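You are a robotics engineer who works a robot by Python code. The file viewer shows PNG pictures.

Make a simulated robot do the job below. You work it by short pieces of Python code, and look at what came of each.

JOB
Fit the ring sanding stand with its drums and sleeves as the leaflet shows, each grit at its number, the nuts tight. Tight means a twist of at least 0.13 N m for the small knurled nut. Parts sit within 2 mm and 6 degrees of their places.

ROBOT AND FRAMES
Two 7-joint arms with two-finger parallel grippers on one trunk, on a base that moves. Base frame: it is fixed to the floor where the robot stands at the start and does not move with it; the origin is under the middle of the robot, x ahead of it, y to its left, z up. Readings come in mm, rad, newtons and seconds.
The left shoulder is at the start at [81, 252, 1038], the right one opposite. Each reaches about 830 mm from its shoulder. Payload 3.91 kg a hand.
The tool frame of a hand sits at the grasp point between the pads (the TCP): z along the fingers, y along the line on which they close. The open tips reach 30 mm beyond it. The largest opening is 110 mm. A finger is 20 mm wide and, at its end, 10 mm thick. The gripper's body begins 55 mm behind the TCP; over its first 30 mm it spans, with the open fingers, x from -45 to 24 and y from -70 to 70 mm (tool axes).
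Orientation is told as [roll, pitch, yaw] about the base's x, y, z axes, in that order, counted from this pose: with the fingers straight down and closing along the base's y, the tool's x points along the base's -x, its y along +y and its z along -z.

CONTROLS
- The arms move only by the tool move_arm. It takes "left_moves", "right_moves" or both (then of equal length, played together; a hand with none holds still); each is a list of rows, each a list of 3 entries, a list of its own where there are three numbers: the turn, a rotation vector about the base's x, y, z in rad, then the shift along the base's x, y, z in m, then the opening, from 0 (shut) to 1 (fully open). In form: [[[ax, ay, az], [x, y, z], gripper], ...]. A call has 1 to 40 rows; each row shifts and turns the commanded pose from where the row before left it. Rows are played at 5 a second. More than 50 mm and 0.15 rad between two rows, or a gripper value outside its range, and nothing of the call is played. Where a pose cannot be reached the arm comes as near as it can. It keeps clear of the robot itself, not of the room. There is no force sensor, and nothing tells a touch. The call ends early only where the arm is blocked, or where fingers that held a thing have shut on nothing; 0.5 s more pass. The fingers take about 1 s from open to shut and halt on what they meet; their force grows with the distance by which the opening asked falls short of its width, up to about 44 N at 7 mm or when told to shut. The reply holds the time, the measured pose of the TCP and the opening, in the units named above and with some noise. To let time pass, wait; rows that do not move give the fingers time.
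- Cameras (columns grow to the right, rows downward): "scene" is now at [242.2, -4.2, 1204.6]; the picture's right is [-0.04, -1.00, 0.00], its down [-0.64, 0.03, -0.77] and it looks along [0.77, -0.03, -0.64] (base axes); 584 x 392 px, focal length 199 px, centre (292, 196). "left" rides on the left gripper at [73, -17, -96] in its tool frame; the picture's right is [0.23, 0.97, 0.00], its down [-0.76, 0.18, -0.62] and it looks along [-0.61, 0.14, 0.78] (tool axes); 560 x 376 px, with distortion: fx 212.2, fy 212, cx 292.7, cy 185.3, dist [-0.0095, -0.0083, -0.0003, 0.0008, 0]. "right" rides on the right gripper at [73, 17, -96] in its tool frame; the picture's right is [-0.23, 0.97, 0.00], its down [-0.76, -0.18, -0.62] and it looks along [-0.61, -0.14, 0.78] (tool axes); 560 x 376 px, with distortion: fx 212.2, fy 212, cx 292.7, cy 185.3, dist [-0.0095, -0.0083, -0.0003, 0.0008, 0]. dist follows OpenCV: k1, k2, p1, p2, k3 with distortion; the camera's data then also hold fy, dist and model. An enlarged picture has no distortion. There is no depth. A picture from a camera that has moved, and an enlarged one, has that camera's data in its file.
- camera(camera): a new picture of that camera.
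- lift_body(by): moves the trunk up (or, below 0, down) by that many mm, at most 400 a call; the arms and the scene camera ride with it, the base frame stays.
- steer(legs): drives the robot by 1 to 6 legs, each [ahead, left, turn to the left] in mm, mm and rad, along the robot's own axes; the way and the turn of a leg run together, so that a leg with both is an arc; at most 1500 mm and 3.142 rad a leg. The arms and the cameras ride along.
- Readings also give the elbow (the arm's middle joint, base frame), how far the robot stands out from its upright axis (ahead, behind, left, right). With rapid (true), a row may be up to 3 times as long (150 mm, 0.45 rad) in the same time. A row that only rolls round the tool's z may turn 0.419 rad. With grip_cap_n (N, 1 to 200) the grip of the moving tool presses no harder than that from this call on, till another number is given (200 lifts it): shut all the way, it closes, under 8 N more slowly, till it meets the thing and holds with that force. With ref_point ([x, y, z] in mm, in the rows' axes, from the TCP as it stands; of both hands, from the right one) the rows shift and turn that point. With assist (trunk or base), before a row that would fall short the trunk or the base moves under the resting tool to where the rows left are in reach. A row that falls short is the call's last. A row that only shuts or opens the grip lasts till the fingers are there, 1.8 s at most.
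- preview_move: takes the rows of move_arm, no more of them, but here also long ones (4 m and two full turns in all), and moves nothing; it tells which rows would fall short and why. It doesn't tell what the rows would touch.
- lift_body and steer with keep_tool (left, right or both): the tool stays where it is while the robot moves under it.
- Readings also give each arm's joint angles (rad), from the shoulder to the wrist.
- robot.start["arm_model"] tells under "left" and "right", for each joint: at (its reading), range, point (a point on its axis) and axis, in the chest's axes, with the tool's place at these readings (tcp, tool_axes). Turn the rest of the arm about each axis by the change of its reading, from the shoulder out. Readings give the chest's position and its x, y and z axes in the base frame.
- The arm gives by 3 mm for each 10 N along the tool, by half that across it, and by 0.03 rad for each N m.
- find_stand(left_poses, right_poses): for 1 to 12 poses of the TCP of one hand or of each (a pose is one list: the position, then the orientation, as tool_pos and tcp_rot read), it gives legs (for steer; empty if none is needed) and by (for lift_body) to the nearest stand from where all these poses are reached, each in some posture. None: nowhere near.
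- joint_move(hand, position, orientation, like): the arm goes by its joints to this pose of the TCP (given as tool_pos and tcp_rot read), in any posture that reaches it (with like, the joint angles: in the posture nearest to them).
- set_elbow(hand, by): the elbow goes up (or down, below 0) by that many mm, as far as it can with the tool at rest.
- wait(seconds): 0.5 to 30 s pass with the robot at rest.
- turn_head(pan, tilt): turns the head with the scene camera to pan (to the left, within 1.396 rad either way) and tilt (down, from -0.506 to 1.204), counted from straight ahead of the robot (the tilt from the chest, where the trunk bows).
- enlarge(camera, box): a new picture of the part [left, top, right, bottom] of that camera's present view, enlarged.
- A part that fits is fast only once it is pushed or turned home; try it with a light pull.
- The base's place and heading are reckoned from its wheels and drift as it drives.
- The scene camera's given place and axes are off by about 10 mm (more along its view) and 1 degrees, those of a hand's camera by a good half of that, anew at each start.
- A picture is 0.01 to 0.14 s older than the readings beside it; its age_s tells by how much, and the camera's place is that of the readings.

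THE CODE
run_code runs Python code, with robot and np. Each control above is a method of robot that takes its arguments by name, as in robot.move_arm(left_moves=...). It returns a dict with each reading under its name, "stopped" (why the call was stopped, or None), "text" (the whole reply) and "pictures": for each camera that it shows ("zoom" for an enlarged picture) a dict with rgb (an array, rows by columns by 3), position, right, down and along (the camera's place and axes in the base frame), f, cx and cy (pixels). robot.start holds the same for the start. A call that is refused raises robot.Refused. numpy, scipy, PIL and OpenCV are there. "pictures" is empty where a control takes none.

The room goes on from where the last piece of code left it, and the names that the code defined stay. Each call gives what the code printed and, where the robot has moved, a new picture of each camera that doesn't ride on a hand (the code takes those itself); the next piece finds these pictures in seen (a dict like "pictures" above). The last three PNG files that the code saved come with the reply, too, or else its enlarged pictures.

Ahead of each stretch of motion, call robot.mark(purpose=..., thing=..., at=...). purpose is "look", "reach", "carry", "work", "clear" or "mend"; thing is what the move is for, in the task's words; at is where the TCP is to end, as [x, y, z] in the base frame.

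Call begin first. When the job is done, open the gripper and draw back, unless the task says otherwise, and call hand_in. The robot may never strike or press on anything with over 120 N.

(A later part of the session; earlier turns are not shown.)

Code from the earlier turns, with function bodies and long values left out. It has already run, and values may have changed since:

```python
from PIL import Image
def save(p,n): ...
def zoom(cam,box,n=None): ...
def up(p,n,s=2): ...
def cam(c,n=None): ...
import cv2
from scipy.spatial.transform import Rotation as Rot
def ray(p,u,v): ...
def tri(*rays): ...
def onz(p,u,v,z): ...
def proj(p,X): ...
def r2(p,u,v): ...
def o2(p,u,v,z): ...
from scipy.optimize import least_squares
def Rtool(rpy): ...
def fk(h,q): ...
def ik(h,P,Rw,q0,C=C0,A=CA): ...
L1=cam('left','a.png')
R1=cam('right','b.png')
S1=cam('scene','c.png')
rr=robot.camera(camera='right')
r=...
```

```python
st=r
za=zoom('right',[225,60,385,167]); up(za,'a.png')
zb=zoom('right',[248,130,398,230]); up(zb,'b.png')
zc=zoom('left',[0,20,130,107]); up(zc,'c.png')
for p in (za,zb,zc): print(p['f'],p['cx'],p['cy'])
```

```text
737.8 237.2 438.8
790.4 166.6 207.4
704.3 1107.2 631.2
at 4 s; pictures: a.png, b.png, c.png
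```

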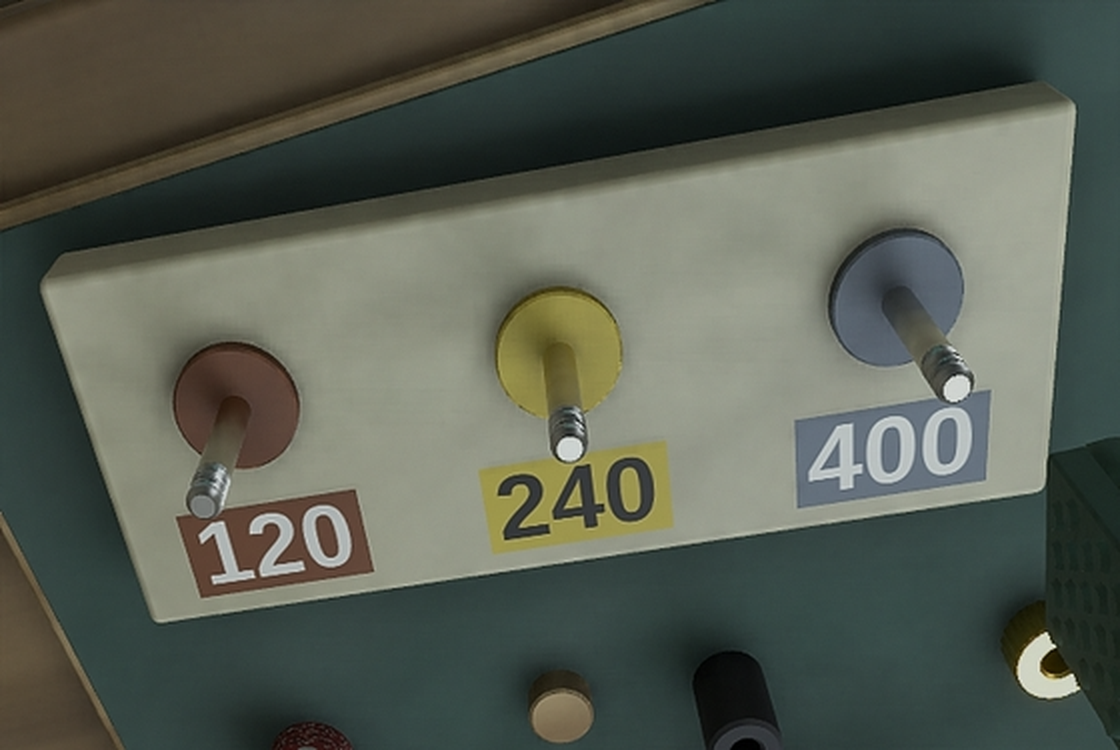

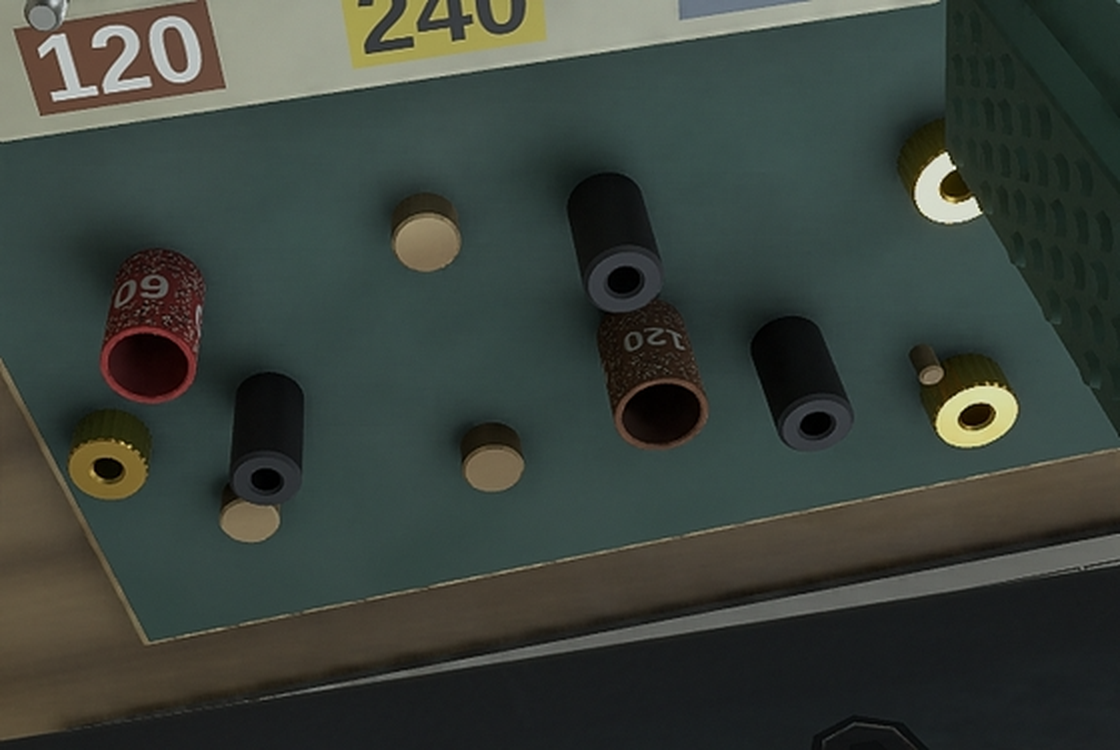

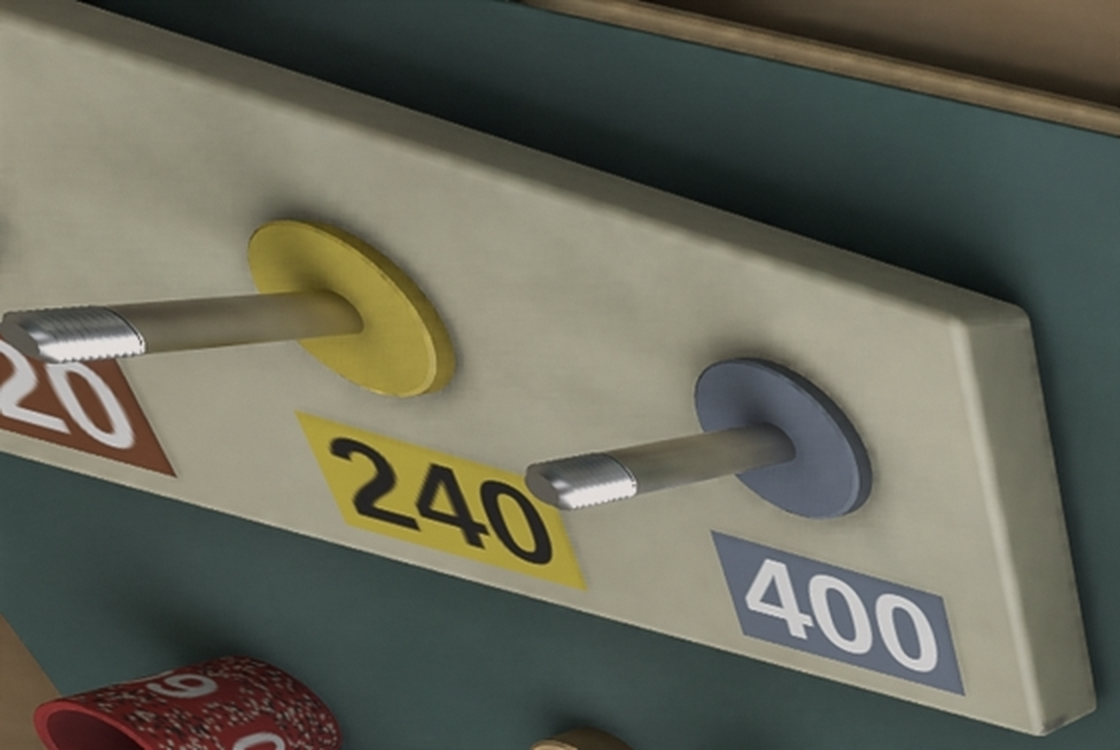

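```python
import time
from PIL import ImageDraw
CAL={c:np.zeros(7) for c in('left','right','scene')}   # rot(3), trans(3) in camera axes, focal scale
def ortho(M):
    U,_,Vt=np.linalg.svd(M); return U@Vt
VIEWS=[]
class View:
    def __init__(s,c):
        s.c=c; s.full=cam(c); p=s.full
        s.R=ortho(np.stack([p['right'],p['down'],p['along']],1)); s.t=np.array(p['position'],float)
        s.tiles=[]; s.obs={}; s.d=np.zeros(6); s.st=st; s.id=len(VIEWS); VIEWS.append(s)
    def pose(s,cal=None,d=None):
        cal=CAL[s.c] if cal is None else cal; d=s.d if d is None else d
        return Rot.from_rotvec(d[:3]).as_matrix()@s.R@Rot.from_rotvec(cal[:3]).as_matrix(), s.t+s.R@cal[3:6]+d[3:], 1+cal[6]
    def nrm(s,X,cal=None,d=None):
        R,t,k=s.pose(cal,d); c=(np.asarray(X,float)-t)@R; return k*c[...,:2]/c[...,2:]
    def ray(s,xy):
        R,t,k=s.pose(); d=R@np.array([xy[0]/k,xy[1]/k,1]); return t,d/np.linalg.norm(d)
    def onz(s,xy,z):
        o,d=s.ray(xy); return o+d*(z-o[2])/d[2]
    def fullpx(s,xy):
        xy=np.asarray(xy); p=s.full
        return proj(p,p['position']+p['along']+xy[...,:1]*p['right']+xy[...,1:]*p['down'])
    def tile(s,xy):
        xy=xy.reshape(-1,2)
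        for p in s.tiles:
            u=xy*p['f']+[p['cx'],p['cy']]; h,w=p['rgb'].shape[:2]
            if (u>1).all() and (u<[w-1,h-1]).all(): return p
        if s.st is not st: return None
        u=s.fullpx(xy); lo=u.min(0);hi=u.max(0); h,w=s.full['rgb'].shape[:2]
        c=(lo+hi)/2
        if c[0]<0 or c[1]<0 or c[0]>w or c[1]>h or np.abs(xy).max()>2: return None
        W=max(w/6,(hi-lo)[0]*1.1,(hi-lo)[1]*1.1*w/h); H=W*h/w
        c=np.clip(c,[W/2,H/2],[w-W/2,h-H/2])
        p=zoom(s.c,[int(round(v)) for v in (c[0]-W/2,c[1]-H/2,c[0]+W/2,c[1]+H/2)]); s.tiles.append(p); return p
    def sample(s,P):
        xy=s.nrm(P); p=s.tile(xy[::max(1,xy.shape[0]//8),::max(1,xy.shape[1]//8)])
        if p is None: return None
        u=(xy*p['f']+[p['cx']-.5,p['cy']-.5]).astype(np.float32)
        return cv2.remap(p['rgb'].astype(np.float32),u[...,0],u[...,1],cv2.INTER_CUBIC)
    def rect(s,X,half=14,N=200,ang=0):
        g=(np.arange(N)+.5-N/2)*2*half/N
        ex=np.array([np.cos(ang),np.sin(ang),0]);ey=np.array([-ex[1],ex[0],0])
        return s.sample(np.array(X,float)-g[:,None,None]*ex-g[None,:,None]*ey)   # up = +x, left = +y
def sheet(ims,n,cols=6,N=200):
    rows=(len(ims)+cols-1)//cols; S=Image.new('RGB',(cols*N,rows*N))
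    for i,(t,im) in enumerate(ims):
        if im is None: continue
        if not isinstance(im,Image.Image): im=Image.fromarray(np.clip(255*(np.clip(im,0,255)/255)**.7,0,255).astype(np.uint8))
        S.paste(im,(i%cols*N,i//cols*N)); ImageDraw.Draw(S).text((i%cols*N+3,i//cols*N+3),t,fill=(255,80,255))
    S.save(n)
vR=View('right');vL=View('left');vS=View('scene')
def zn(p,u,v,s=2): return np.array([(u/s-p['cx'])/p['f'],(v/s-p['cy'])/p['f']])
print(tri(r2(za,957,387),r2(zc,541,484)),tri(r2(za,569,448),r2(zc,22,337)),tri(r2(za,795,421),r2(zc,710,530)),tri(r2(za,986,478),r2(zc,965,696)))
F={}
for n_,u,v,h in [('drumA',816,423,31),('drumB',625,279,31),('drumC',266,479,31),('s120',661,413,30),('s60',148,364,30),('nutA',976,416,13),('nutB',957,186,13),('nutC',108,467,13),('plug1',493,468,8),('plug2',426,243,8),('plug3',250,519,8)]:
    F[n_]=vR.onz(zn(zb,u,v),737+h)
for n_,u,v in [('t400',957,387),('t240',569,448),('t120',203,505)]: F[n_]=vR.onz(zn(za,u,v),800)
F['s240']=o2(R1,912,272,767);F['s400']=o2(R1,949,319,767)
t0=time.time()
for v,n_ in ((vR,'a.png'),(vL,'b.png'),(vS,'c.png')):
    sheet([(k,v.rect(X,20)) for k,X in F.items()],n_)
print(time.time()-t0,[len(v.tiles) for v in VIEWS]); print(F)
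```

```text
(array([666.524,  47.614, 817.329]), [3.88, 3.88]) (array([690.52 ,  -3.613, 820.324]), [4.02, 4.02]) (array([691.721,  41.718, 773.829]), [3.66, 3.66]) (array([692.675,  80.855, 771.841]), [2.75, 2.75])
13.133882761001587 [9, 10, 5]
{'drumA': array([787.629, 120.223, 768.   ]), 'drumB': array([765.819,  66.5  , 768.   ]), 'drumC': array([837.494,  12.571, 768.   ]), 's120': array([795.579,  88.044, 767.   ]), 's60': array([815.166, -19.161, 767.   ]), 'nutA': array([786.853, 164.9  , 750.   ]), 'nutB': array([735.318, 129.08 , 750.   ]), 'nutC': array([860.04 , -19.972, 750.   ]), 'plug1': array([837.676,  67.687, 745.   ]), 'plug2': array([783.03,  31.78, 745.  ]), 'plug3': array([870.501,  16.942, 745.   ]), 't400': array([674.428,  57.33 , 800.   ]), 't240': array([701.925,   2.214, 800.   ]), 't120': array([729.17 , -52.604, 800.   ]), 's240': array([670.341, 206.304, 767.   ]), 's400': array([692.152, 260.378, 767.   ])}
at 4 s; pictures: a.png, b.png, c.png
```

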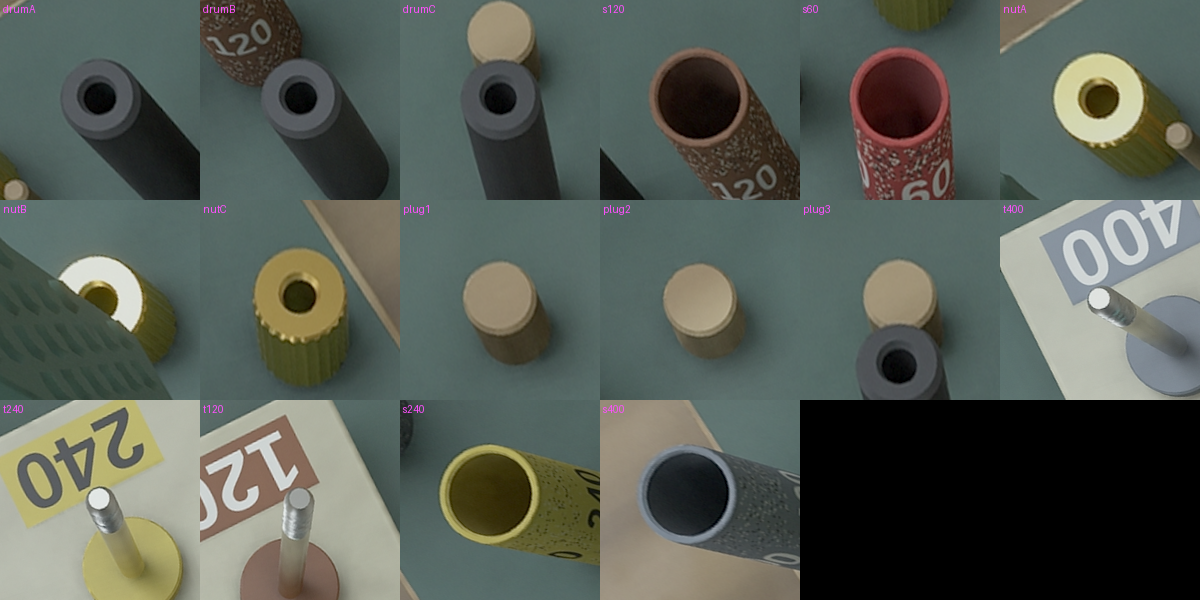

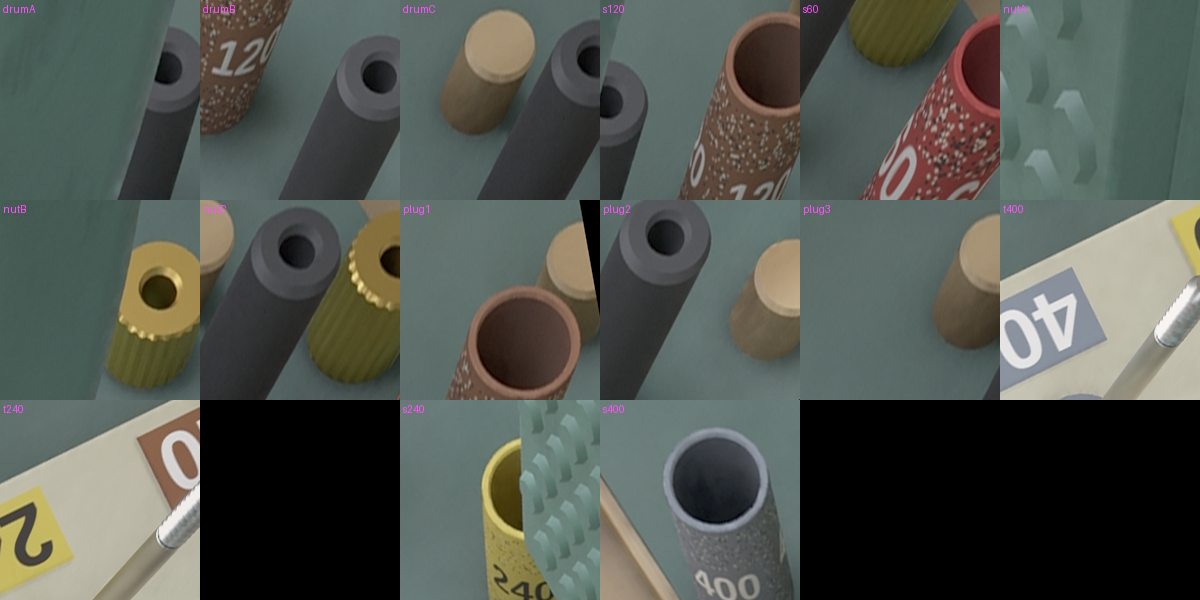

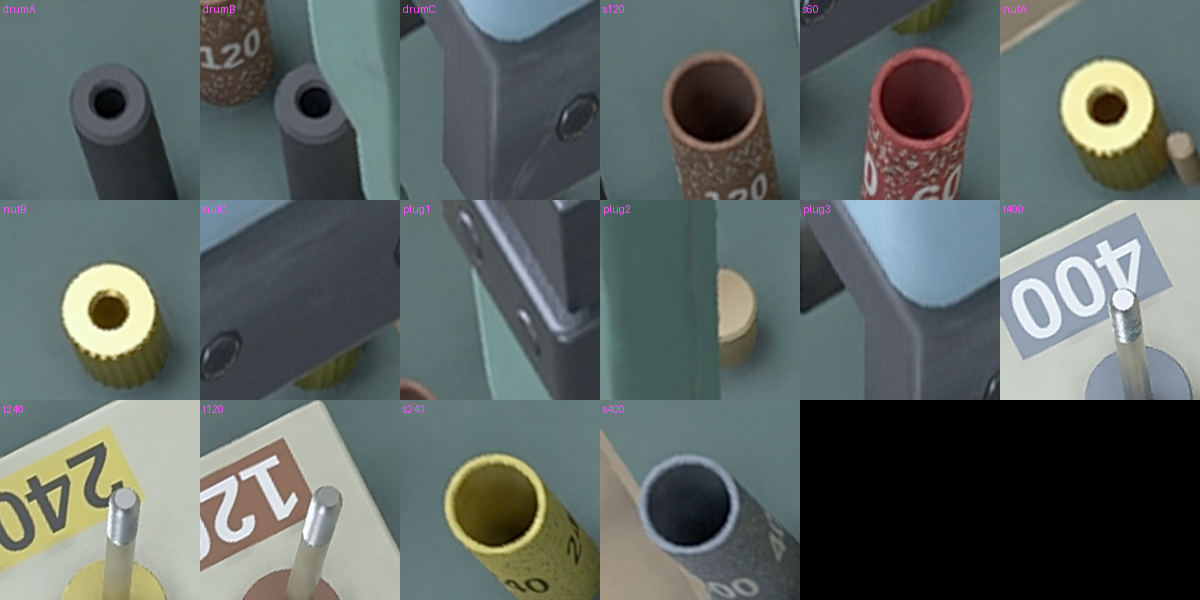

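```python
from scipy import ndimage as ndi
def fitc(im,half,r0,c0=(0,0),search=2.0,dr=0.3,pol=0):
    N=im.shape[0]; s=N/2/half; g=np.sqrt(np.clip(im,1,None)); g=ndi.gaussian_filter(g,(s*.12,s*.12,0))
    gy,gx=np.gradient(g,axis=(0,1)); a=np.linspace(0,2*np.pi,72,endpoint=False); ca,sa=np.cos(a),np.sin(a)
    def rad(x,y):
        sh=x.shape; x2=x.reshape(-1,72).astype(np.float32); y2=y.reshape(-1,72).astype(np.float32)
        G=cv2.remap(gx,x2,y2,cv2.INTER_LINEAR)*ca[None,:,None]+cv2.remap(gy,x2,y2,cv2.INTER_LINEAR)*sa[None,:,None]
        return (np.linalg.norm(G,axis=2) if pol==0 else np.clip(pol*G.mean(2),0,None)).reshape(sh)
    best=(-1,)
    d=np.arange(-search,search+.01,max(.1,search/40)); DX,DY=np.meshgrid(d+c0[0],d+c0[1])
    for r in np.arange(r0-dr,r0+dr+.01,.1):
        sc=np.sqrt(rad(N/2-.5+s*(DX[...,None]+r*ca),N/2-.5+s*(DY[...,None]+r*sa))).mean(-1)
        i=sc.argmax()
        if sc.flat[i]>best[0]: best=(sc.flat[i],DX.flat[i],DY.flat[i],r)
    _,cx,cy,r=best
    for it in range(3):
        rs=np.linspace(-.35,.35,36)+r
        G=rad(N/2-.5+s*(cx+rs[:,None]*ca),N/2-.5+s*(cy+rs[:,None]*sa)); i=G.argmax(0); ok=(i>0)&(i<35); e=rs[i]
        w=np.sqrt(G.max(0)); w=np.minimum(w/np.median(w),1)
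        so=least_squares(lambda p:(w*(e-p[2]-p[0]*ca-p[1]*sa))[ok],[0,0,r],loss='cauchy',f_scale=.06)
        cx+=so.x[0];cy+=so.x[1];r=so.x[2]
    return cx,cy,r,(np.abs(so.fun)<.1).sum()/72
def toim(im): return Image.fromarray(np.clip(255*(np.clip(im,0,255)/255)**.7,0,255).astype(np.uint8))
SPEC={'dr':(3.3,1,10),'s':(8.4,1,14),'nu':(4.2,0,12),'t':(2.2,0,6),'pl':(6.8,0,11),'f':(11.5,0,16)}
def spec(k):
    for p_,v in SPEC.items():
        if k.startswith(p_): return v
SANG=0.458
def fitlabel(im,half,search=2):
    N=im.shape[0]; s=N/2/half; g=ndi.gaussian_filter(im[...,2],s*.12); gy,gx=np.gradient(g)
    x=(np.arange(N)+.5-N/2)/s; out=[]
    for G,h,w in((gx,LW/2,LH/2),(gy.T,LH/2,LW/2)):
        pr=np.median(G[np.abs(x)<w-1.5],0)
        ds=np.arange(-search,search,.05); sc=np.interp(ds+h,x,ndi.gaussian_filter1d(pr,s*.3))-np.interp(ds-h,x,ndi.gaussian_filter1d(pr,s*.3)); d=ds[sc.argmax()]
        e=[]
        for sg in(-1,1):
            m=np.where(np.abs(x-d-sg*h)<.7)[0]; i=m[(sg*pr[m]).argmax()]; y0,y1,y2=pr[i-1:i+2]
            e.append(x[i]+.5*(y0-y2)/(y0-2*y1+y2)/s)
        out+=[(e[0]+e[1])/2,e[1]-e[0]]
    return out
LW,LH=34,16
def detect(v,keys,n='a.png',search=2,offs={},cols=6):
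    ims=[]
    for k in keys:
        X=F[k].copy(); o=offs.get(k,offs.get('all',(0,0))); X+=[-o[1],-o[0],0]
        if k.startswith('L'):
            half=22; im=v.rect(X,half,300,SANG)
            if im is None: continue
            cx,w,cy,h=fitlabel(im,half,search); ex=np.array([np.cos(SANG),np.sin(SANG),0]);ey=np.array([-ex[1],ex[0],0])
            Y=X-cy*ex-cx*ey; I=toim(im).resize((200,200)); s=100/half
            ImageDraw.Draw(I).rectangle([100+s*(cx-w/2),100+s*(cy-h/2),100+s*(cx+w/2),100+s*(cy+h/2)],outline=(255,0,0)); t='%s %.2f %.2f'%(k,w,h)
        else:
            r0,pol,half=spec(k); half+=max(0,search-2); im=v.rect(X,half)
            if im is None: continue
            try: cx,cy,r,q=fitc(im,half,r0,search=search,pol=pol)
            except Exception as e: print(k,'fail'); continue
            Y=X+[-cy,-cx,0]; I=toim(im); s=100/half; D=ImageDraw.Draw(I)
            for a in np.linspace(0,6.283,24,endpoint=False):
                x,y=100+s*(cx+r*np.cos(a)),100+s*(cy+r*np.sin(a)); D.rectangle([x-.5,y-.5,x+.5,y+.5],fill=(255,0,0))
            t='%s r%.2f q%.2f'%(k,r,q)
        v.obs[k]=v.nrm(Y); ims.append((t+'\n%.2f %.2f'%tuple((Y-F[k])[:2]),I))
    if n: sheet(ims,n,cols)
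    return ims
for k,u,v_ in [('L400',893,449),('L240',577,497),('L120',277,544)]: F[k]=vR.onz(zn(za,u,v_),755)
for k,u,v_ in [('f400',898,300),('f240',559,355),('f120',236,408)]: F[k]=vR.onz(zn(za,u,v_),758)
detect(vR,[k for k in F if k!='nutB'],'a.png')
detect(vS,['drumA','drumB','s120','s60','nutA','nutB','t400','t240','t120','s240','s400','L400','L240','L120','f400','f240','f120'],'c.png',4,{'all':(3,0),'s240':(-1,0),'s400':(-2,0)})
```

```text
at 4 s; pictures: a.png, c.png
```

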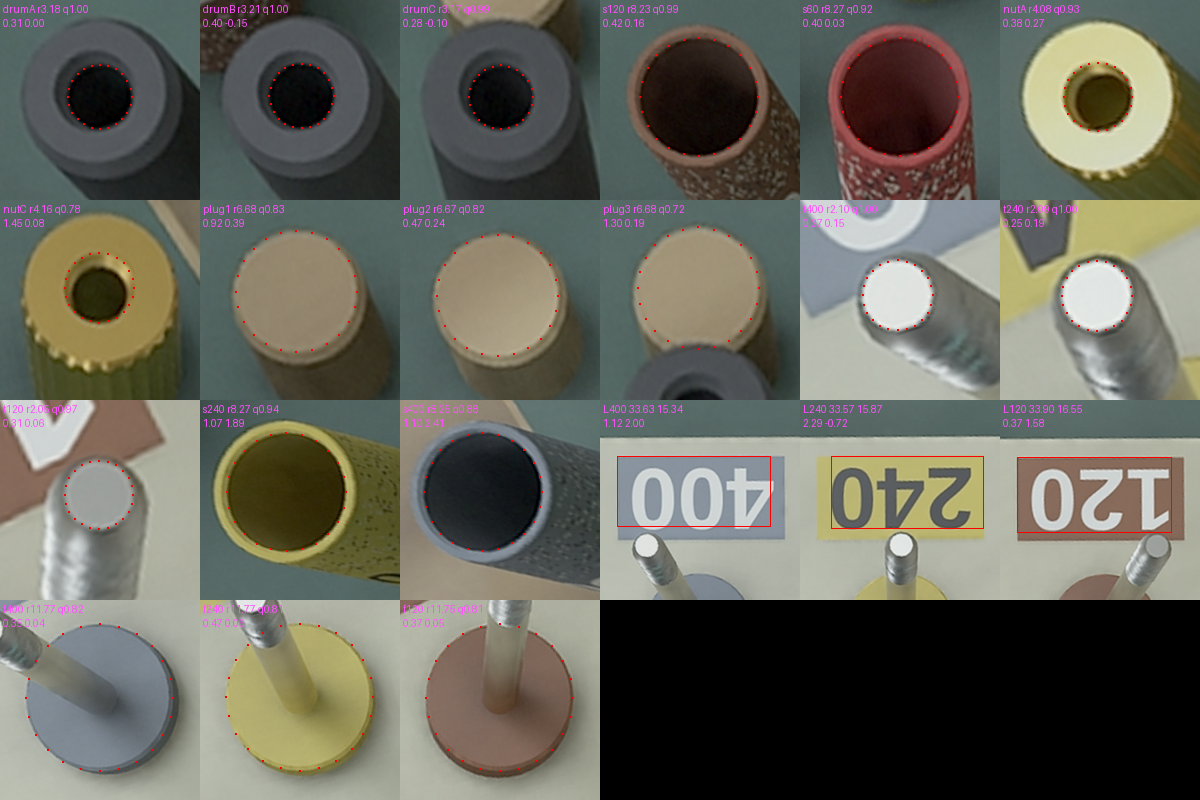

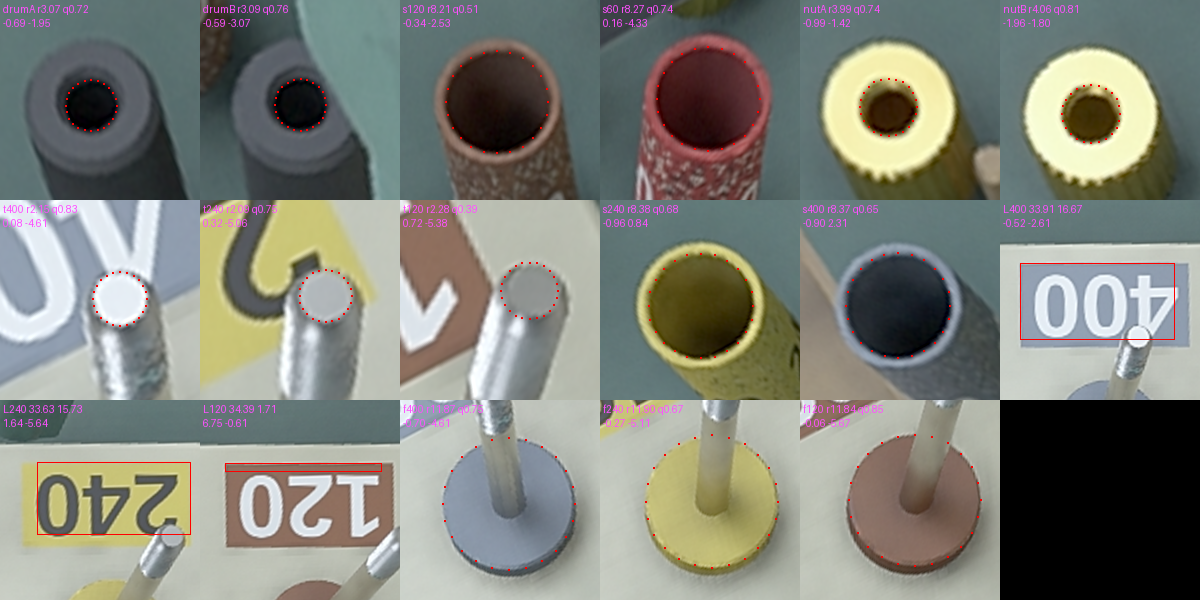

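```python
LW,LH=36.7,18.3
SPEC.update({'dr':(3.2,1,10),'s':(8.25,1,14),'nu':(4.1,0,12),'t':(2.1,0,6),'pl':(6.7,0,11),'f':(11.8,0,16)})
ims=detect(vR,['L400','L240','L120'],None)+detect(vS,['L400','L240','L120'],None,3,{'all':(4,0)})
F['nutB']+= [-0.6,0,0]
def off(v,k,xy):
    Y=v.onz(xy,F[k][2])-F[k]; return (-Y[1],-Y[0])
offs={'drumB':(15.6,-5),'drumC':(19,-8),'s120':(16.5,-7),'s60':(20,-7),'nutB':(12,-2),'nutC':(20,-8.5),'plug2':(18.4,-5),'plug3':(20,-9.5),'s400':(3.3,-4.3),
 't400':off(vL,'t400',zn(zc,541,484)),'t240':off(vL,'t240',zn(zc,22,337)),'L400':off(vL,'L400',zn(zc,843,614)),'L240':off(vL,'L240',zn(zc,446,502))}
ims+=detect(vL,list(offs),None,3,offs); sheet(ims,'a.png')
```

```text
at 4 s; pictures: a.png
```

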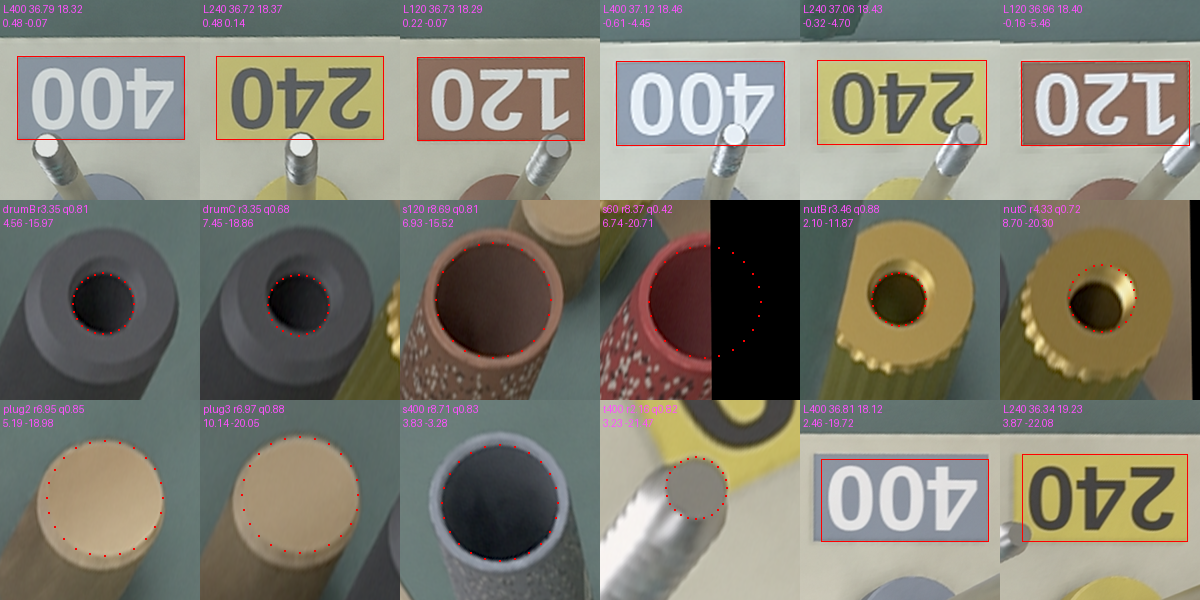

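```python
def cls(k):
    for p_ in ('dr','nu','pl','s','t','f','L'):
        if k.startswith(p_): return p_
    return k
SIG={'dr':.08,'nu':.15,'pl':.25,'s':.08,'t':.06,'f':.25,'L':.05}
PRI={'left':[.008]*3+[4,4,7,.003],'right':[.008]*3+[4,4,7,.003],'scene':[.014]*3+[7,7,12,.003]}
VSIG=np.array([.001]*3+[.3]*3)
EXTRA=[]
def ba(views,verbose=True):
    keys=sorted({k for v in views for k in v.obs}); cl=sorted({cls(k) for k in keys}); cs=['left','right','scene']
    nv=len(views); ki={k:i for i,k in enumerate(keys)}; ci=np.array([cl.index(cls(k)) for k in keys])
    x0=np.r_[np.concatenate([CAL[c] for c in cs]),np.concatenate([v.d for v in views]),np.concatenate([F[k][:2] for k in keys]),[np.mean([F[k][2] for k in keys if cls(k)==c]) for c in cl]]
    D=[(np.array([ki[k] for k in v.obs],int),np.array(list(v.obs.values())).reshape(-1,2),np.array([SIG.get(cls(k),.1) for k in v.obs])*{'right':1,'left':2,'scene':1.5}[v.c]) for v in views]
    def un(x):
        cal={c:x[7*i:7*i+7] for i,c in enumerate(cs)}; d=x[21:21+6*nv].reshape(-1,6); o=21+6*nv
        return cal,d,np.c_[x[o:o+2*len(keys)].reshape(-1,2),x[o+2*len(keys):][ci]]
    def f(x,det=False):
        cal,d,X=un(x); res=[]
        for v,dv,(idx,ob,sg) in zip(views,d,D):
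            dep=(X[idx]-v.t)@v.R[:,2]
            res.append(((v.nrm(X[idx],cal[v.c],dv)-ob)*(dep/(1 if det else sg))[:,None]).ravel())
        if det: return res
        r=np.concatenate(res); r=np.sign(r)*np.sqrt(2*4*(np.sqrt(1+r*r/4)-1))
        ex=[(X[ki['t'+g],:2]-X[ki['f'+g],:2])/.05 for g in('400','240','120') if 't'+g in ki and 'f'+g in ki]
        return np.concatenate([r]+[cal[c]/PRI[c] for c in cs]+[(d/VSIG).ravel()]+ex+[e(cal) for e in EXTRA])
    s=least_squares(f,x0,x_scale='jac'); cal,d,X=un(s.x); CAL.update({c:cal[c].copy() for c in cs})
    sd=np.sqrt(np.diag(np.linalg.inv(s.jac.T@s.jac))); scal,_,sX=un(sd)
    for v,dv in zip(views,d): v.d=dv.copy()
    for k in keys: F[k]=X[ki[k]].copy()
    if verbose:
        print('cost',round(2*s.cost,1),'dof',len(s.fun)-len(s.x))
        for c in cs: print(c,(cal[c]*[1e3,1e3,1e3,1,1,1,1e3]).round(2),'+-',(scal[c]*[1e3,1e3,1e3,1,1,1,1e3]).round(1))
        for v,r in zip(views,f(s.x,True)):
            e=np.linalg.norm(r.reshape(-1,2),axis=1)
            print(v.id,v.c,(v.d*[1e3,1e3,1e3,1,1,1]).round(2),'med',np.median(e).round(2),{k:round(float(x),2) for k,x in zip(v.obs,e) if x>.3})
for k in('s60','nutB','L400','L240','nutC'): vL.obs.pop(k)
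ba([vR,vL,vS])
for it in range(2):
    detect(vR,[k for k in F if k!='nutB'],'a.png',1)
    detect(vS,list(vS.obs),'c.png',1)
    detect(vL,list(offs)+['f400','f240'],'b.png',1)
    ba([vR,vL,vS],it==1)
for k in F: print(k,F[k].round(1))
```

```text
cost 19.5 dof 45
left [ 1.6   0.18 -6.35 -1.38  1.75  7.96  0.89] +- [3.6 3.9 4.3 3.7 2.8 4.8 2.9]
right [ -4.67  -0.15   0.8   -0.79  -0.29 -10.38  -2.68] +- [3.2 3.7 4.3 3.7 2.7 4.8 2.6]
scene [13.44  5.48 -1.63 -2.69  4.97 -1.37  0.84] +- [3.4 4.7 3.8 2.9 3.  5.1 2.5]
0 right [ 0.03 -0.07 -0.01 -0.01 -0.01  0.01] med 0.02 {}
1 left [-0.06 -0.02  0.08  0.02  0.01 -0.01] med 0.05 {}
2 scene [ 0.01 -0.07 -0.02 -0.01  0.   -0.01] med 0.05 {}
cost 136.4 dof 57
left [-1.4   2.65 -5.01 -5.37  0.95  0.87 -3.46] +- [2.8 3.7 4.2 3.7 2.8 4.8 2.7]
right [ -5.85   1.18   2.88   2.69  -1.11 -18.04   0.28] +- [2.6 3.6 4.2 3.7 2.7 4.7 2.5]
scene [12.65  7.39 -0.34 -4.1   4.87 -2.98  3.1 ] +- [2.9 4.5 3.7 2.8 3.  5.1 2.4]
0 right [ 0.07 -0.07 -0.02 -0.03  0.01  0.02] med 0.03 {'L240': 0.43}
1 left [ 0.   -0.03  0.09  0.02 -0.02  0.  ] med 0.12 {'L400': 0.88, 'f400': 0.46, 'f240': 0.35}
2 scene [ 0.01 -0.07 -0.03 -0.01  0.   -0.01] med 0.11 {'L400': 0.32, 'L120': 0.66, 'f400': 0.38, 'f240': 0.32, 'f120': 0.56}
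drumA [769.9 113.4 793.8]
drumB [748.8  61.7 793.8]
drumC [817.3  10.1 793.8]
s120 [776.7  82.1 794. ]
s60 [795.  -20.4 794. ]
nutA [769.  156.1 777.3]
nutB [718.9 121.9 777.3]
nutC [839.4 -20.9 777.3]
plug1 [816.3  62.4 773.6]
plug2 [763.7  28.2 773.6]
plug3 [847.7  14.  773.6]
t400 [659.9  51.4 828.1]
t240 [685.6  -0.4 828.1]
t120 [711.1 -51.9 828.1]
s240 [658.1 196.7 794. ]
s400 [679.1 249.  794. ]
L400 [685.2  63.7 785. ]
L240 [710.3  12.9 785. ]
L120 [736.4 -39.7 785. ]
f400 [659.9  51.4 787.4]
f240 [685.6  -0.4 787.4]
f120 [711.1 -51.9 787.4]
at 4 s; pictures: a.png, c.png, b.png
```

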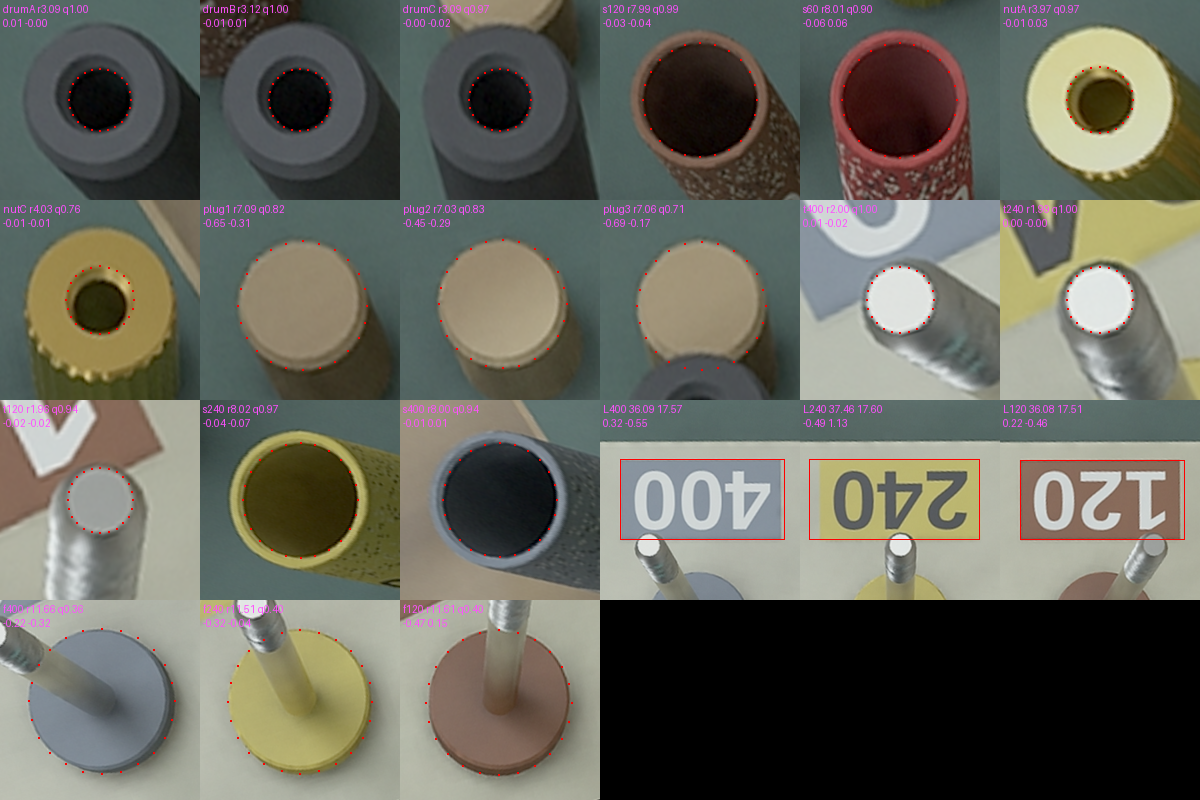

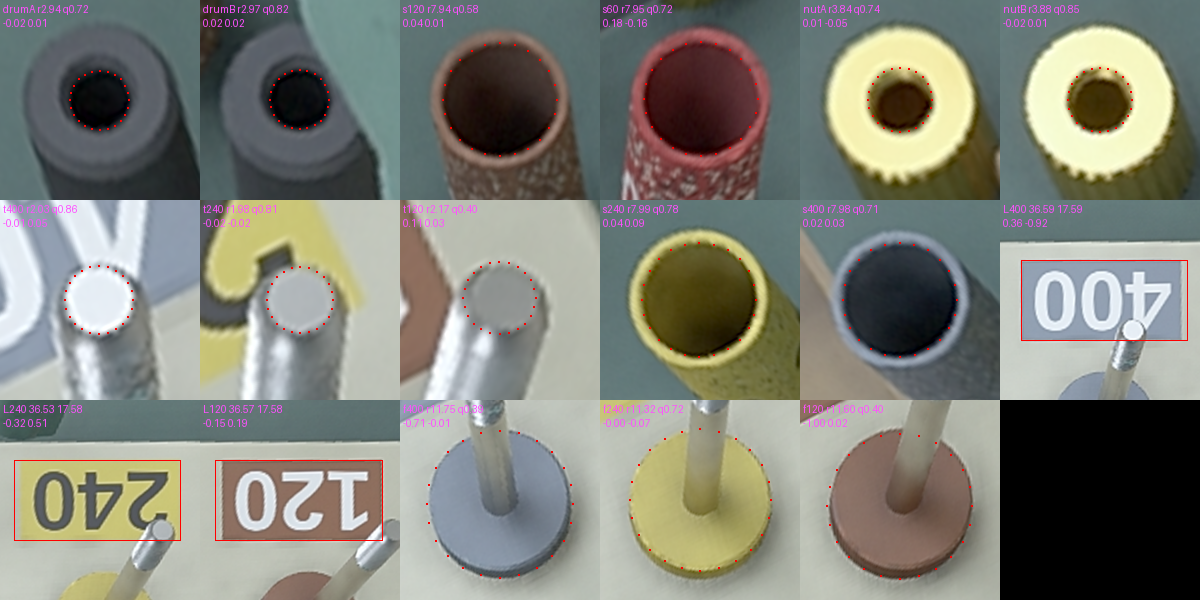

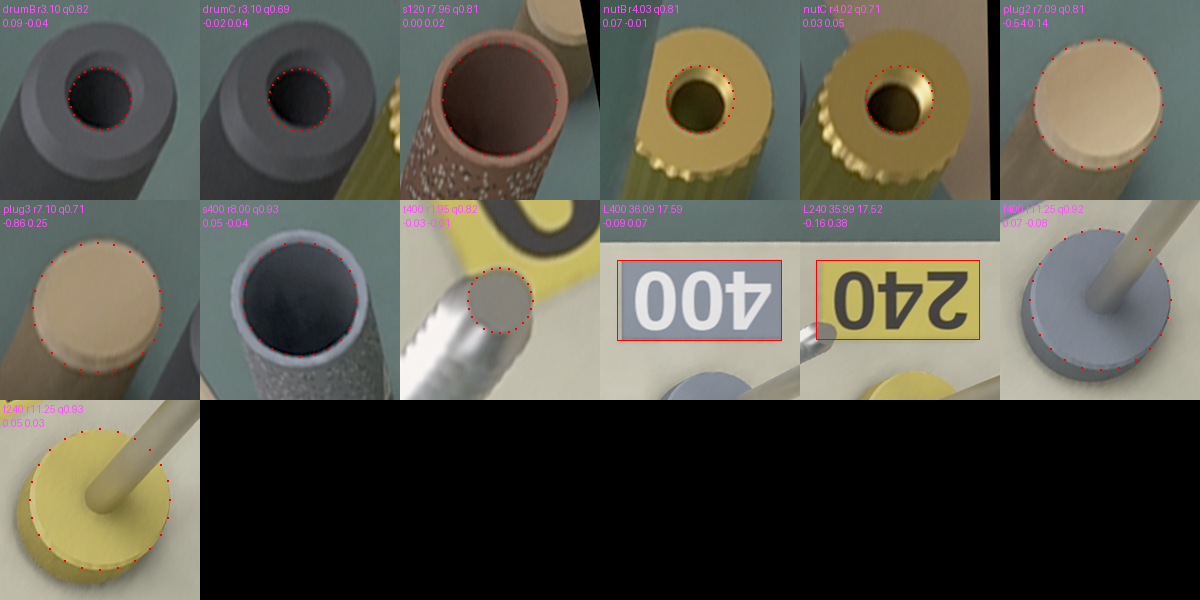

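```python
LW,LH=35.2,17.6
for c in CAL: CAL[c]=np.zeros(7)
def toolpose(s,h): return Rtool(s[h+'_tcp_rot']),np.array(s[h+'_tool_pos'],float)
def overlay(v,P,lines=(),pad=None,scale=1,gam=.7):
    P=np.asarray(P,float); xy=v.nrm(P); p=v.tile(xy if pad is None else v.nrm(np.asarray(pad,float)))
    I=toim(p['rgb'].astype(float)); I=I.resize((int(I.width*scale),int(I.height*scale)),Image.BICUBIC); D=ImageDraw.Draw(I); u=(xy*p['f']+[p['cx'],p['cy']])*scale
    for a in u: D.ellipse([a[0]-1,a[1]-1,a[0]+1,a[1]+1],fill=(255,0,0))
    for i,j in lines: D.line([*u[i],*u[j]],fill=(255,0,0))
    return I,p
def grid(Is,n,cols=2):
    w=max(I.width for I in Is);h=max(I.height for I in Is); S=Image.new('RGB',(w*cols,h*((len(Is)+cols-1)//cols)))
    for i,I in enumerate(Is): S.paste(I,(i%cols*w,i//cols*h))
    S.save(n)
Is=[];FT={}
for v in(vR,vL):
    R,t=toolpose(st,v.c)
    print(R.T@(v.t-t)); print((R.T@v.R).T.round(4).tolist())
    for sg in(-1,1):
        P=np.array([[10,55,30],[-10,55,30],[10,55,10],[-10,55,10],[10,65,30]])*[1,sg,1]@R.T+t
        I,p=overlay(v,P,[(0,1),(0,2),(1,3),(0,4)]); Is.append(I); FT[v.c,sg]=p
grid(Is,'a.png')
Is=[]
for h,sg in(('right',1),('left',-1),('left',1)):
    R,t=toolpose(st,h)
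    P=np.array([[10,55,30],[-10,55,30],[10,55,10],[-10,55,10],[10,65,30],[10,55,-40]])*[1,sg,1]@R.T+t
    I,p=overlay(vS,P,[(0,1),(0,2),(1,3),(0,4)]); Is.append(I); FT['scene',h,sg]=p
grid(Is,'b.png')
```

```text
[ 72.779  15.734 -95.884]
[[-0.2285, 0.9735, 0.0021], [-0.7611, -0.1773, -0.6239], [-0.607, -0.1442, 0.7815]]
[ 73.543 -14.542 -94.686]
[[0.2263, 0.9741, 0.0004], [-0.7625, 0.1774, -0.6222], [-0.6062, 0.1405, 0.7828]]
at 4 s; pictures: a.png, b.png
```

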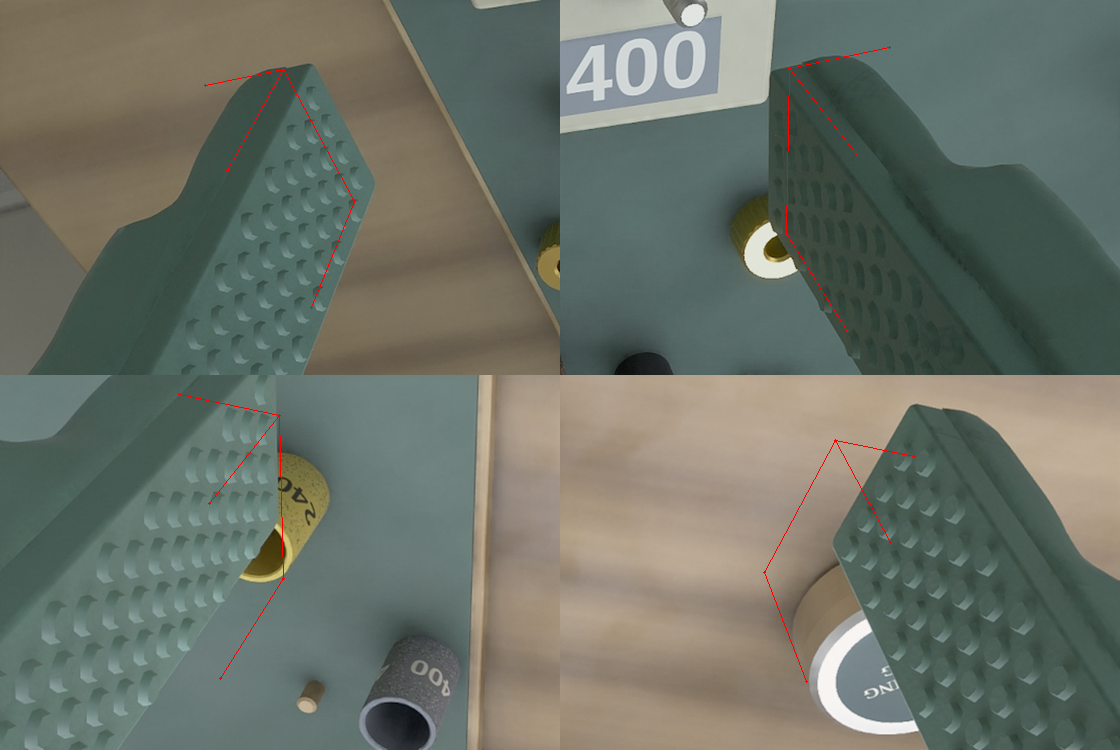

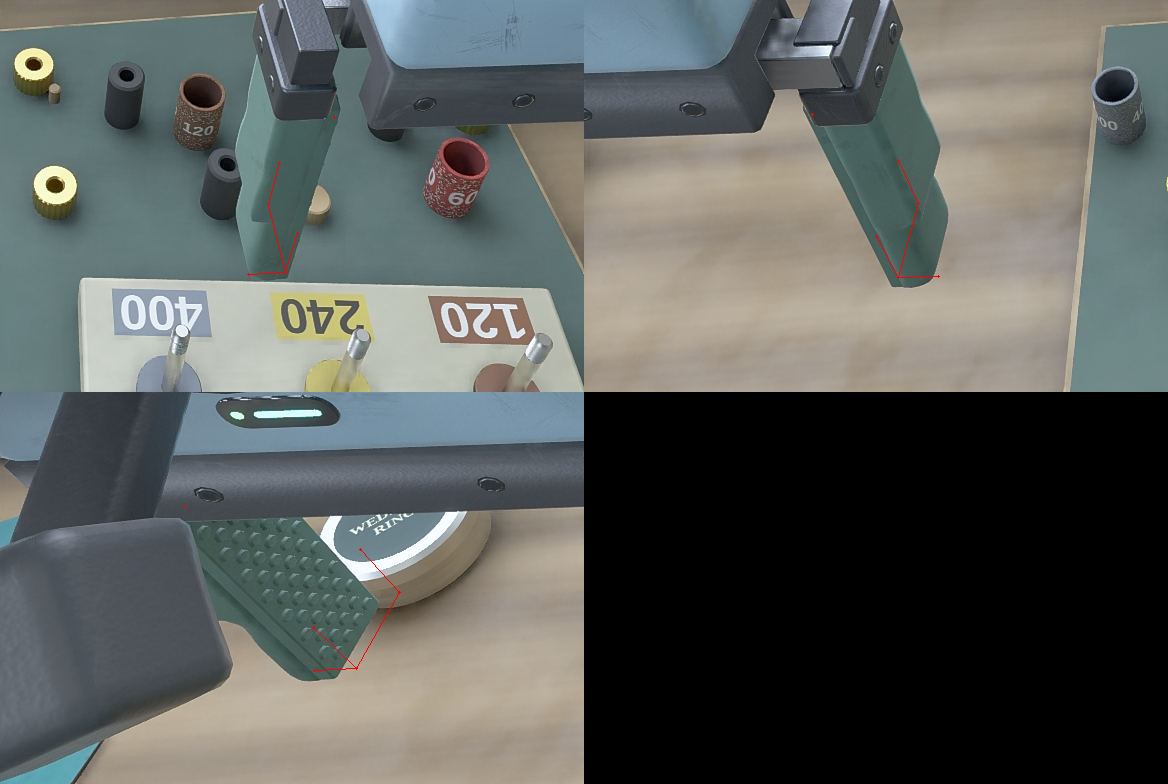

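```python
def fn(v,u,w):
    o,d=ray(v.full,u,w); c=v.R.T@d; return c[:2]/c[2]
FING={'right':[((10,-55.3,30),zn(FT['right',-1],311,63,1)),((-10,-55.3,30),zn(FT['right',-1],376,183,1)),((10,55.3,30),zn(FT['right',1],211,70,1)),((-10,55.3,30),zn(FT['right',1],209,208,1))],
 'left':[((10,55.3,30),zn(FT['left',1],355,29,1)),((-10,55.3,30),zn(FT['left',1],273,167,1)),((10,-55.3,30),fn(vL,204,114.5)),((-10,-55.3,30),zn(FT['left',-1],276,145,1))]}
def fing(cal):
    out=[]
    for v in(vR,vL):
        R,t=toolpose(v.st,v.c)
        for P,o in FING[v.c]: out.append((v.nrm(R@P+t,cal[v.c],np.zeros(6))-o)*145/.8)
    return np.concatenate(out)
EXTRA=[fing]
SPEC.update({'dr':(3.1,1,10),'s':(8.05,1,14),'nu':(4.0,0,12),'t':(2.0,0,6),'f':(11.25,0,16)})
for v in(vR,vL,vS):
    for k in list(v.obs):
        if k[0] in 'pLf': v.obs.pop(k)
ba([vR,vL,vS],False)
G=['400','240','120']
ims=detect(vR,['L'+g for g in G]+['f'+g for g in G],None,2)+detect(vS,['L'+g for g in G]+['f'+g for g in G],None,2)
print({k:F[k].round(1) for k in F})
```

```text
{'drumA': array([783.8, 116.9, 779.6]), 'drumB': array([762.2,  63.6, 779.6]), 'drumC': array([832.8,  10.4, 779.6]), 's120': array([791. ,  84.8, 779.6]), 's60': array([809.9, -20.9, 779.6]), 'nutA': array([782.8, 160.8, 762.7]), 'nutB': array([731.3, 125.7, 762.7]), 'nutC': array([855.5, -21.5, 762.7]), 'plug1': array([816.3,  62.4, 773.6]), 'plug2': array([763.7,  28.2, 773.6]), 'plug3': array([847.7,  14. , 773.6]), 't400': array([670.8,  53.1, 815. ]), 't240': array([697.3,  -0.2, 815. ]), 't120': array([723.6, -53.4, 815. ]), 's240': array([668.8, 202.8, 779.6]), 's400': array([690.4, 256.6, 779.6]), 'L400': array([685.2,  63.7, 785. ]), 'L240': array([710.3,  12.9, 785. ]), 'L120': array([736.4, -39.7, 785. ]), 'f400': array([659.9,  51.4, 787.4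]), 'f240': array([685.6,  -0.4, 787.4]), 'f120': array([711.1, -51.9, 787.4])}
at 4 s; pictures: 082_zoom.png, 083_zoom.png, 084_zoom.png
```

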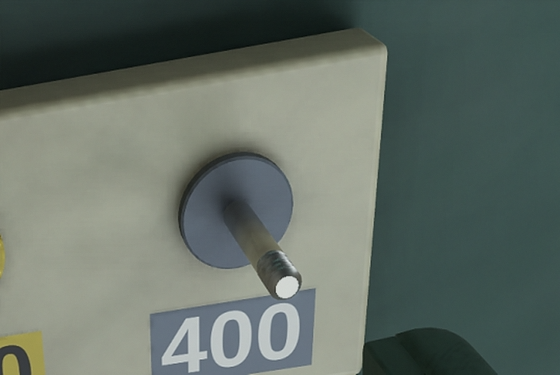

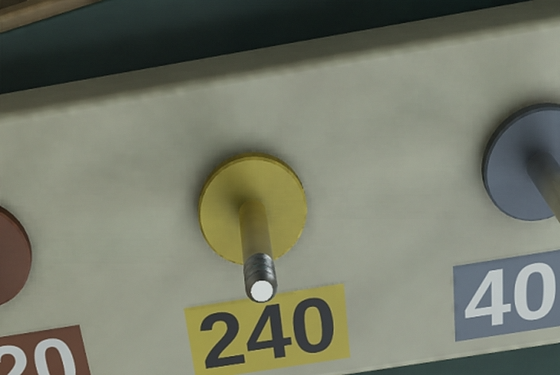

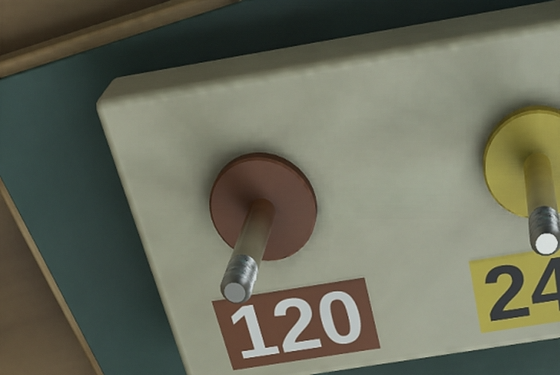

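```python
for k in F:
    if k[0] in 'pLf': F[k]=F['t240']+(F[k]-[685.6,-.4,828.1])*59.45/57.65
for it in range(2):
    ims=detect(vR,[k for k in F if k!='nutB' and k[0]!='p'],None,2)+detect(vS,list(vS.obs),None,2)+detect(vL,['drumB','drumC','s120','nutB','nutC','s400','t400','L400','L240','f400','f240'],None,2)
    ba([vR,vL,vS],it==1)
sheet([i for i in ims if i[0][0] in 'Lf'],'a.png')
for k in F: print(k,F[k].round(1))
print(np.linalg.norm(F['t400']-F['t120'])/2, np.arctan2(*(F['t120']-F['t400'])[:2]*[1,-1]), fing(CAL)*.8)
def circ(X,r,z=None,n=24):
    a=np.linspace(0,2*np.pi,n,endpoint=False); return np.c_[X[0]+r*np.cos(a),X[1]+r*np.sin(a),np.full(n,X[2] if z is None else z)]
def side(v,X,z0,z1,half=14,s=10,ticks=True):
    # picture on the upright plane through X that faces the camera
    o=v.pose()[1]; d=(np.array(X)-o)[:2]; d/=np.linalg.norm(d); e=np.array([d[1],-d[0],0])
    g=(np.arange(int(2*half*s))+.5)/s-half; z=z1-(np.arange(int((z1-z0)*s))+.5)/s
    im=v.sample(np.array([X[0],X[1],0])+g[None,:,None]*e+z[:,None,None]*np.array([0,0,1.]))
    return im,e,d
def model(v,X,z0,z1,rings,half=14,s=10):
    im,e,d=side(v,X,z0,z1,half,s); I=toim(im); D=ImageDraw.Draw(I); o=v.pose()[1]; n=np.r_[d,0]
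    for rg in rings:
        for P in (circ(X,*rg) if len(rg)==2 else rg):
            Q=o+(P-o)*((np.array([X[0],X[1],0])-o)@n)/((P-o)@n); x=((Q-[X[0],X[1],0])@e+half)*s; y=(z1-Q[2])*s
            D.rectangle([x-.5,y-.5,x+.5,y+.5],fill=(255,0,0))
    return I
zs_=F['s120'][2]; zm=zs_-30
grid([model(vR,F['drumB'],zm-15,zm+45,[(8,zm),(8,zm+30)]),model(vR,F['s60'],zm-15,zm+45,[(9.75,zm),(9.75,zm+30)]),model(vR,F['nutC'],zm-15,zm+45,[(9,zm),(9,zm+13)]),
 model(vL,F['t400'],zm+8,zm+72,[(12,F['L400'][2]),(12,F['f400'][2]),(3,F['f400'][2]),(3,F['t400'][2]-10)])],'b.png',4)
```

```text
cost 28.4 dof 70
left [ 1.76 -0.66 -5.23 -3.86  3.78 11.2   0.36] +- [2.6 2.3 2.  0.5 0.5 0.8 2.6]
right [-4.56 -1.21  2.11 -0.55  1.84 -7.26 -2.63] +- [2.5 2.3 2.1 0.5 0.6 1.  2.4]
scene [12.88  6.75 -0.42 -1.99  3.43  2.73  1.38] +- [2.8 2.7 2.  1.1 1.1 1.3 2.3]
0 right [-0.05 -0.04  0.05 -0.01 -0.01 -0.01] med 0.02 {}
1 left [-0.02  0.03  0.02  0.01  0.    0.02] med 0.05 {}
2 scene [ 0.01 -0.07 -0.03 -0.    0.   -0.01] med 0.06 {}
drumA [784.1 116.8 779.5]
drumB [762.4  63.5 779.5]
drumC [833.2  10.2 779.5]
s120 [791.4  84.7 779.5]
s60 [810.3 -21.1 779.5]
nutA [783.  160.6 762.7]
nutB [731.4 125.6 762.7]
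nutC [855.6 -21.6 762.7]
plug1 [832.1  64.6 758.8]
plug2 [777.8  29.2 758.8]
plug3 [864.5  14.6 758.8]
t400 [670.9  53.1 814.9]
t240 [697.4  -0.3 814.9]
t120 [723.7 -53.5 814.9]
s240 [669.  202.8 779.5]
s400 [690.6 256.6 779.5]
L400 [696.7  66.  770.5]
L240 [723.2  12.6 770.5]
L120 [749.5 -40.8 770.5]
f400 [670.9  53.1 773.6]
f240 [697.4  -0.3 773.6]
f120 [723.7 -53.5 773.6]
59.49613274936263 0.4602840848091134 [-0.13  -0.604  0.082  0.124 -0.014 -0.692  0.077  1.427 -0.08  -0.665
 -0.3    0.272  0.244 -0.26  -0.028  0.689]
at 4 s; pictures: a.png, b.png
```

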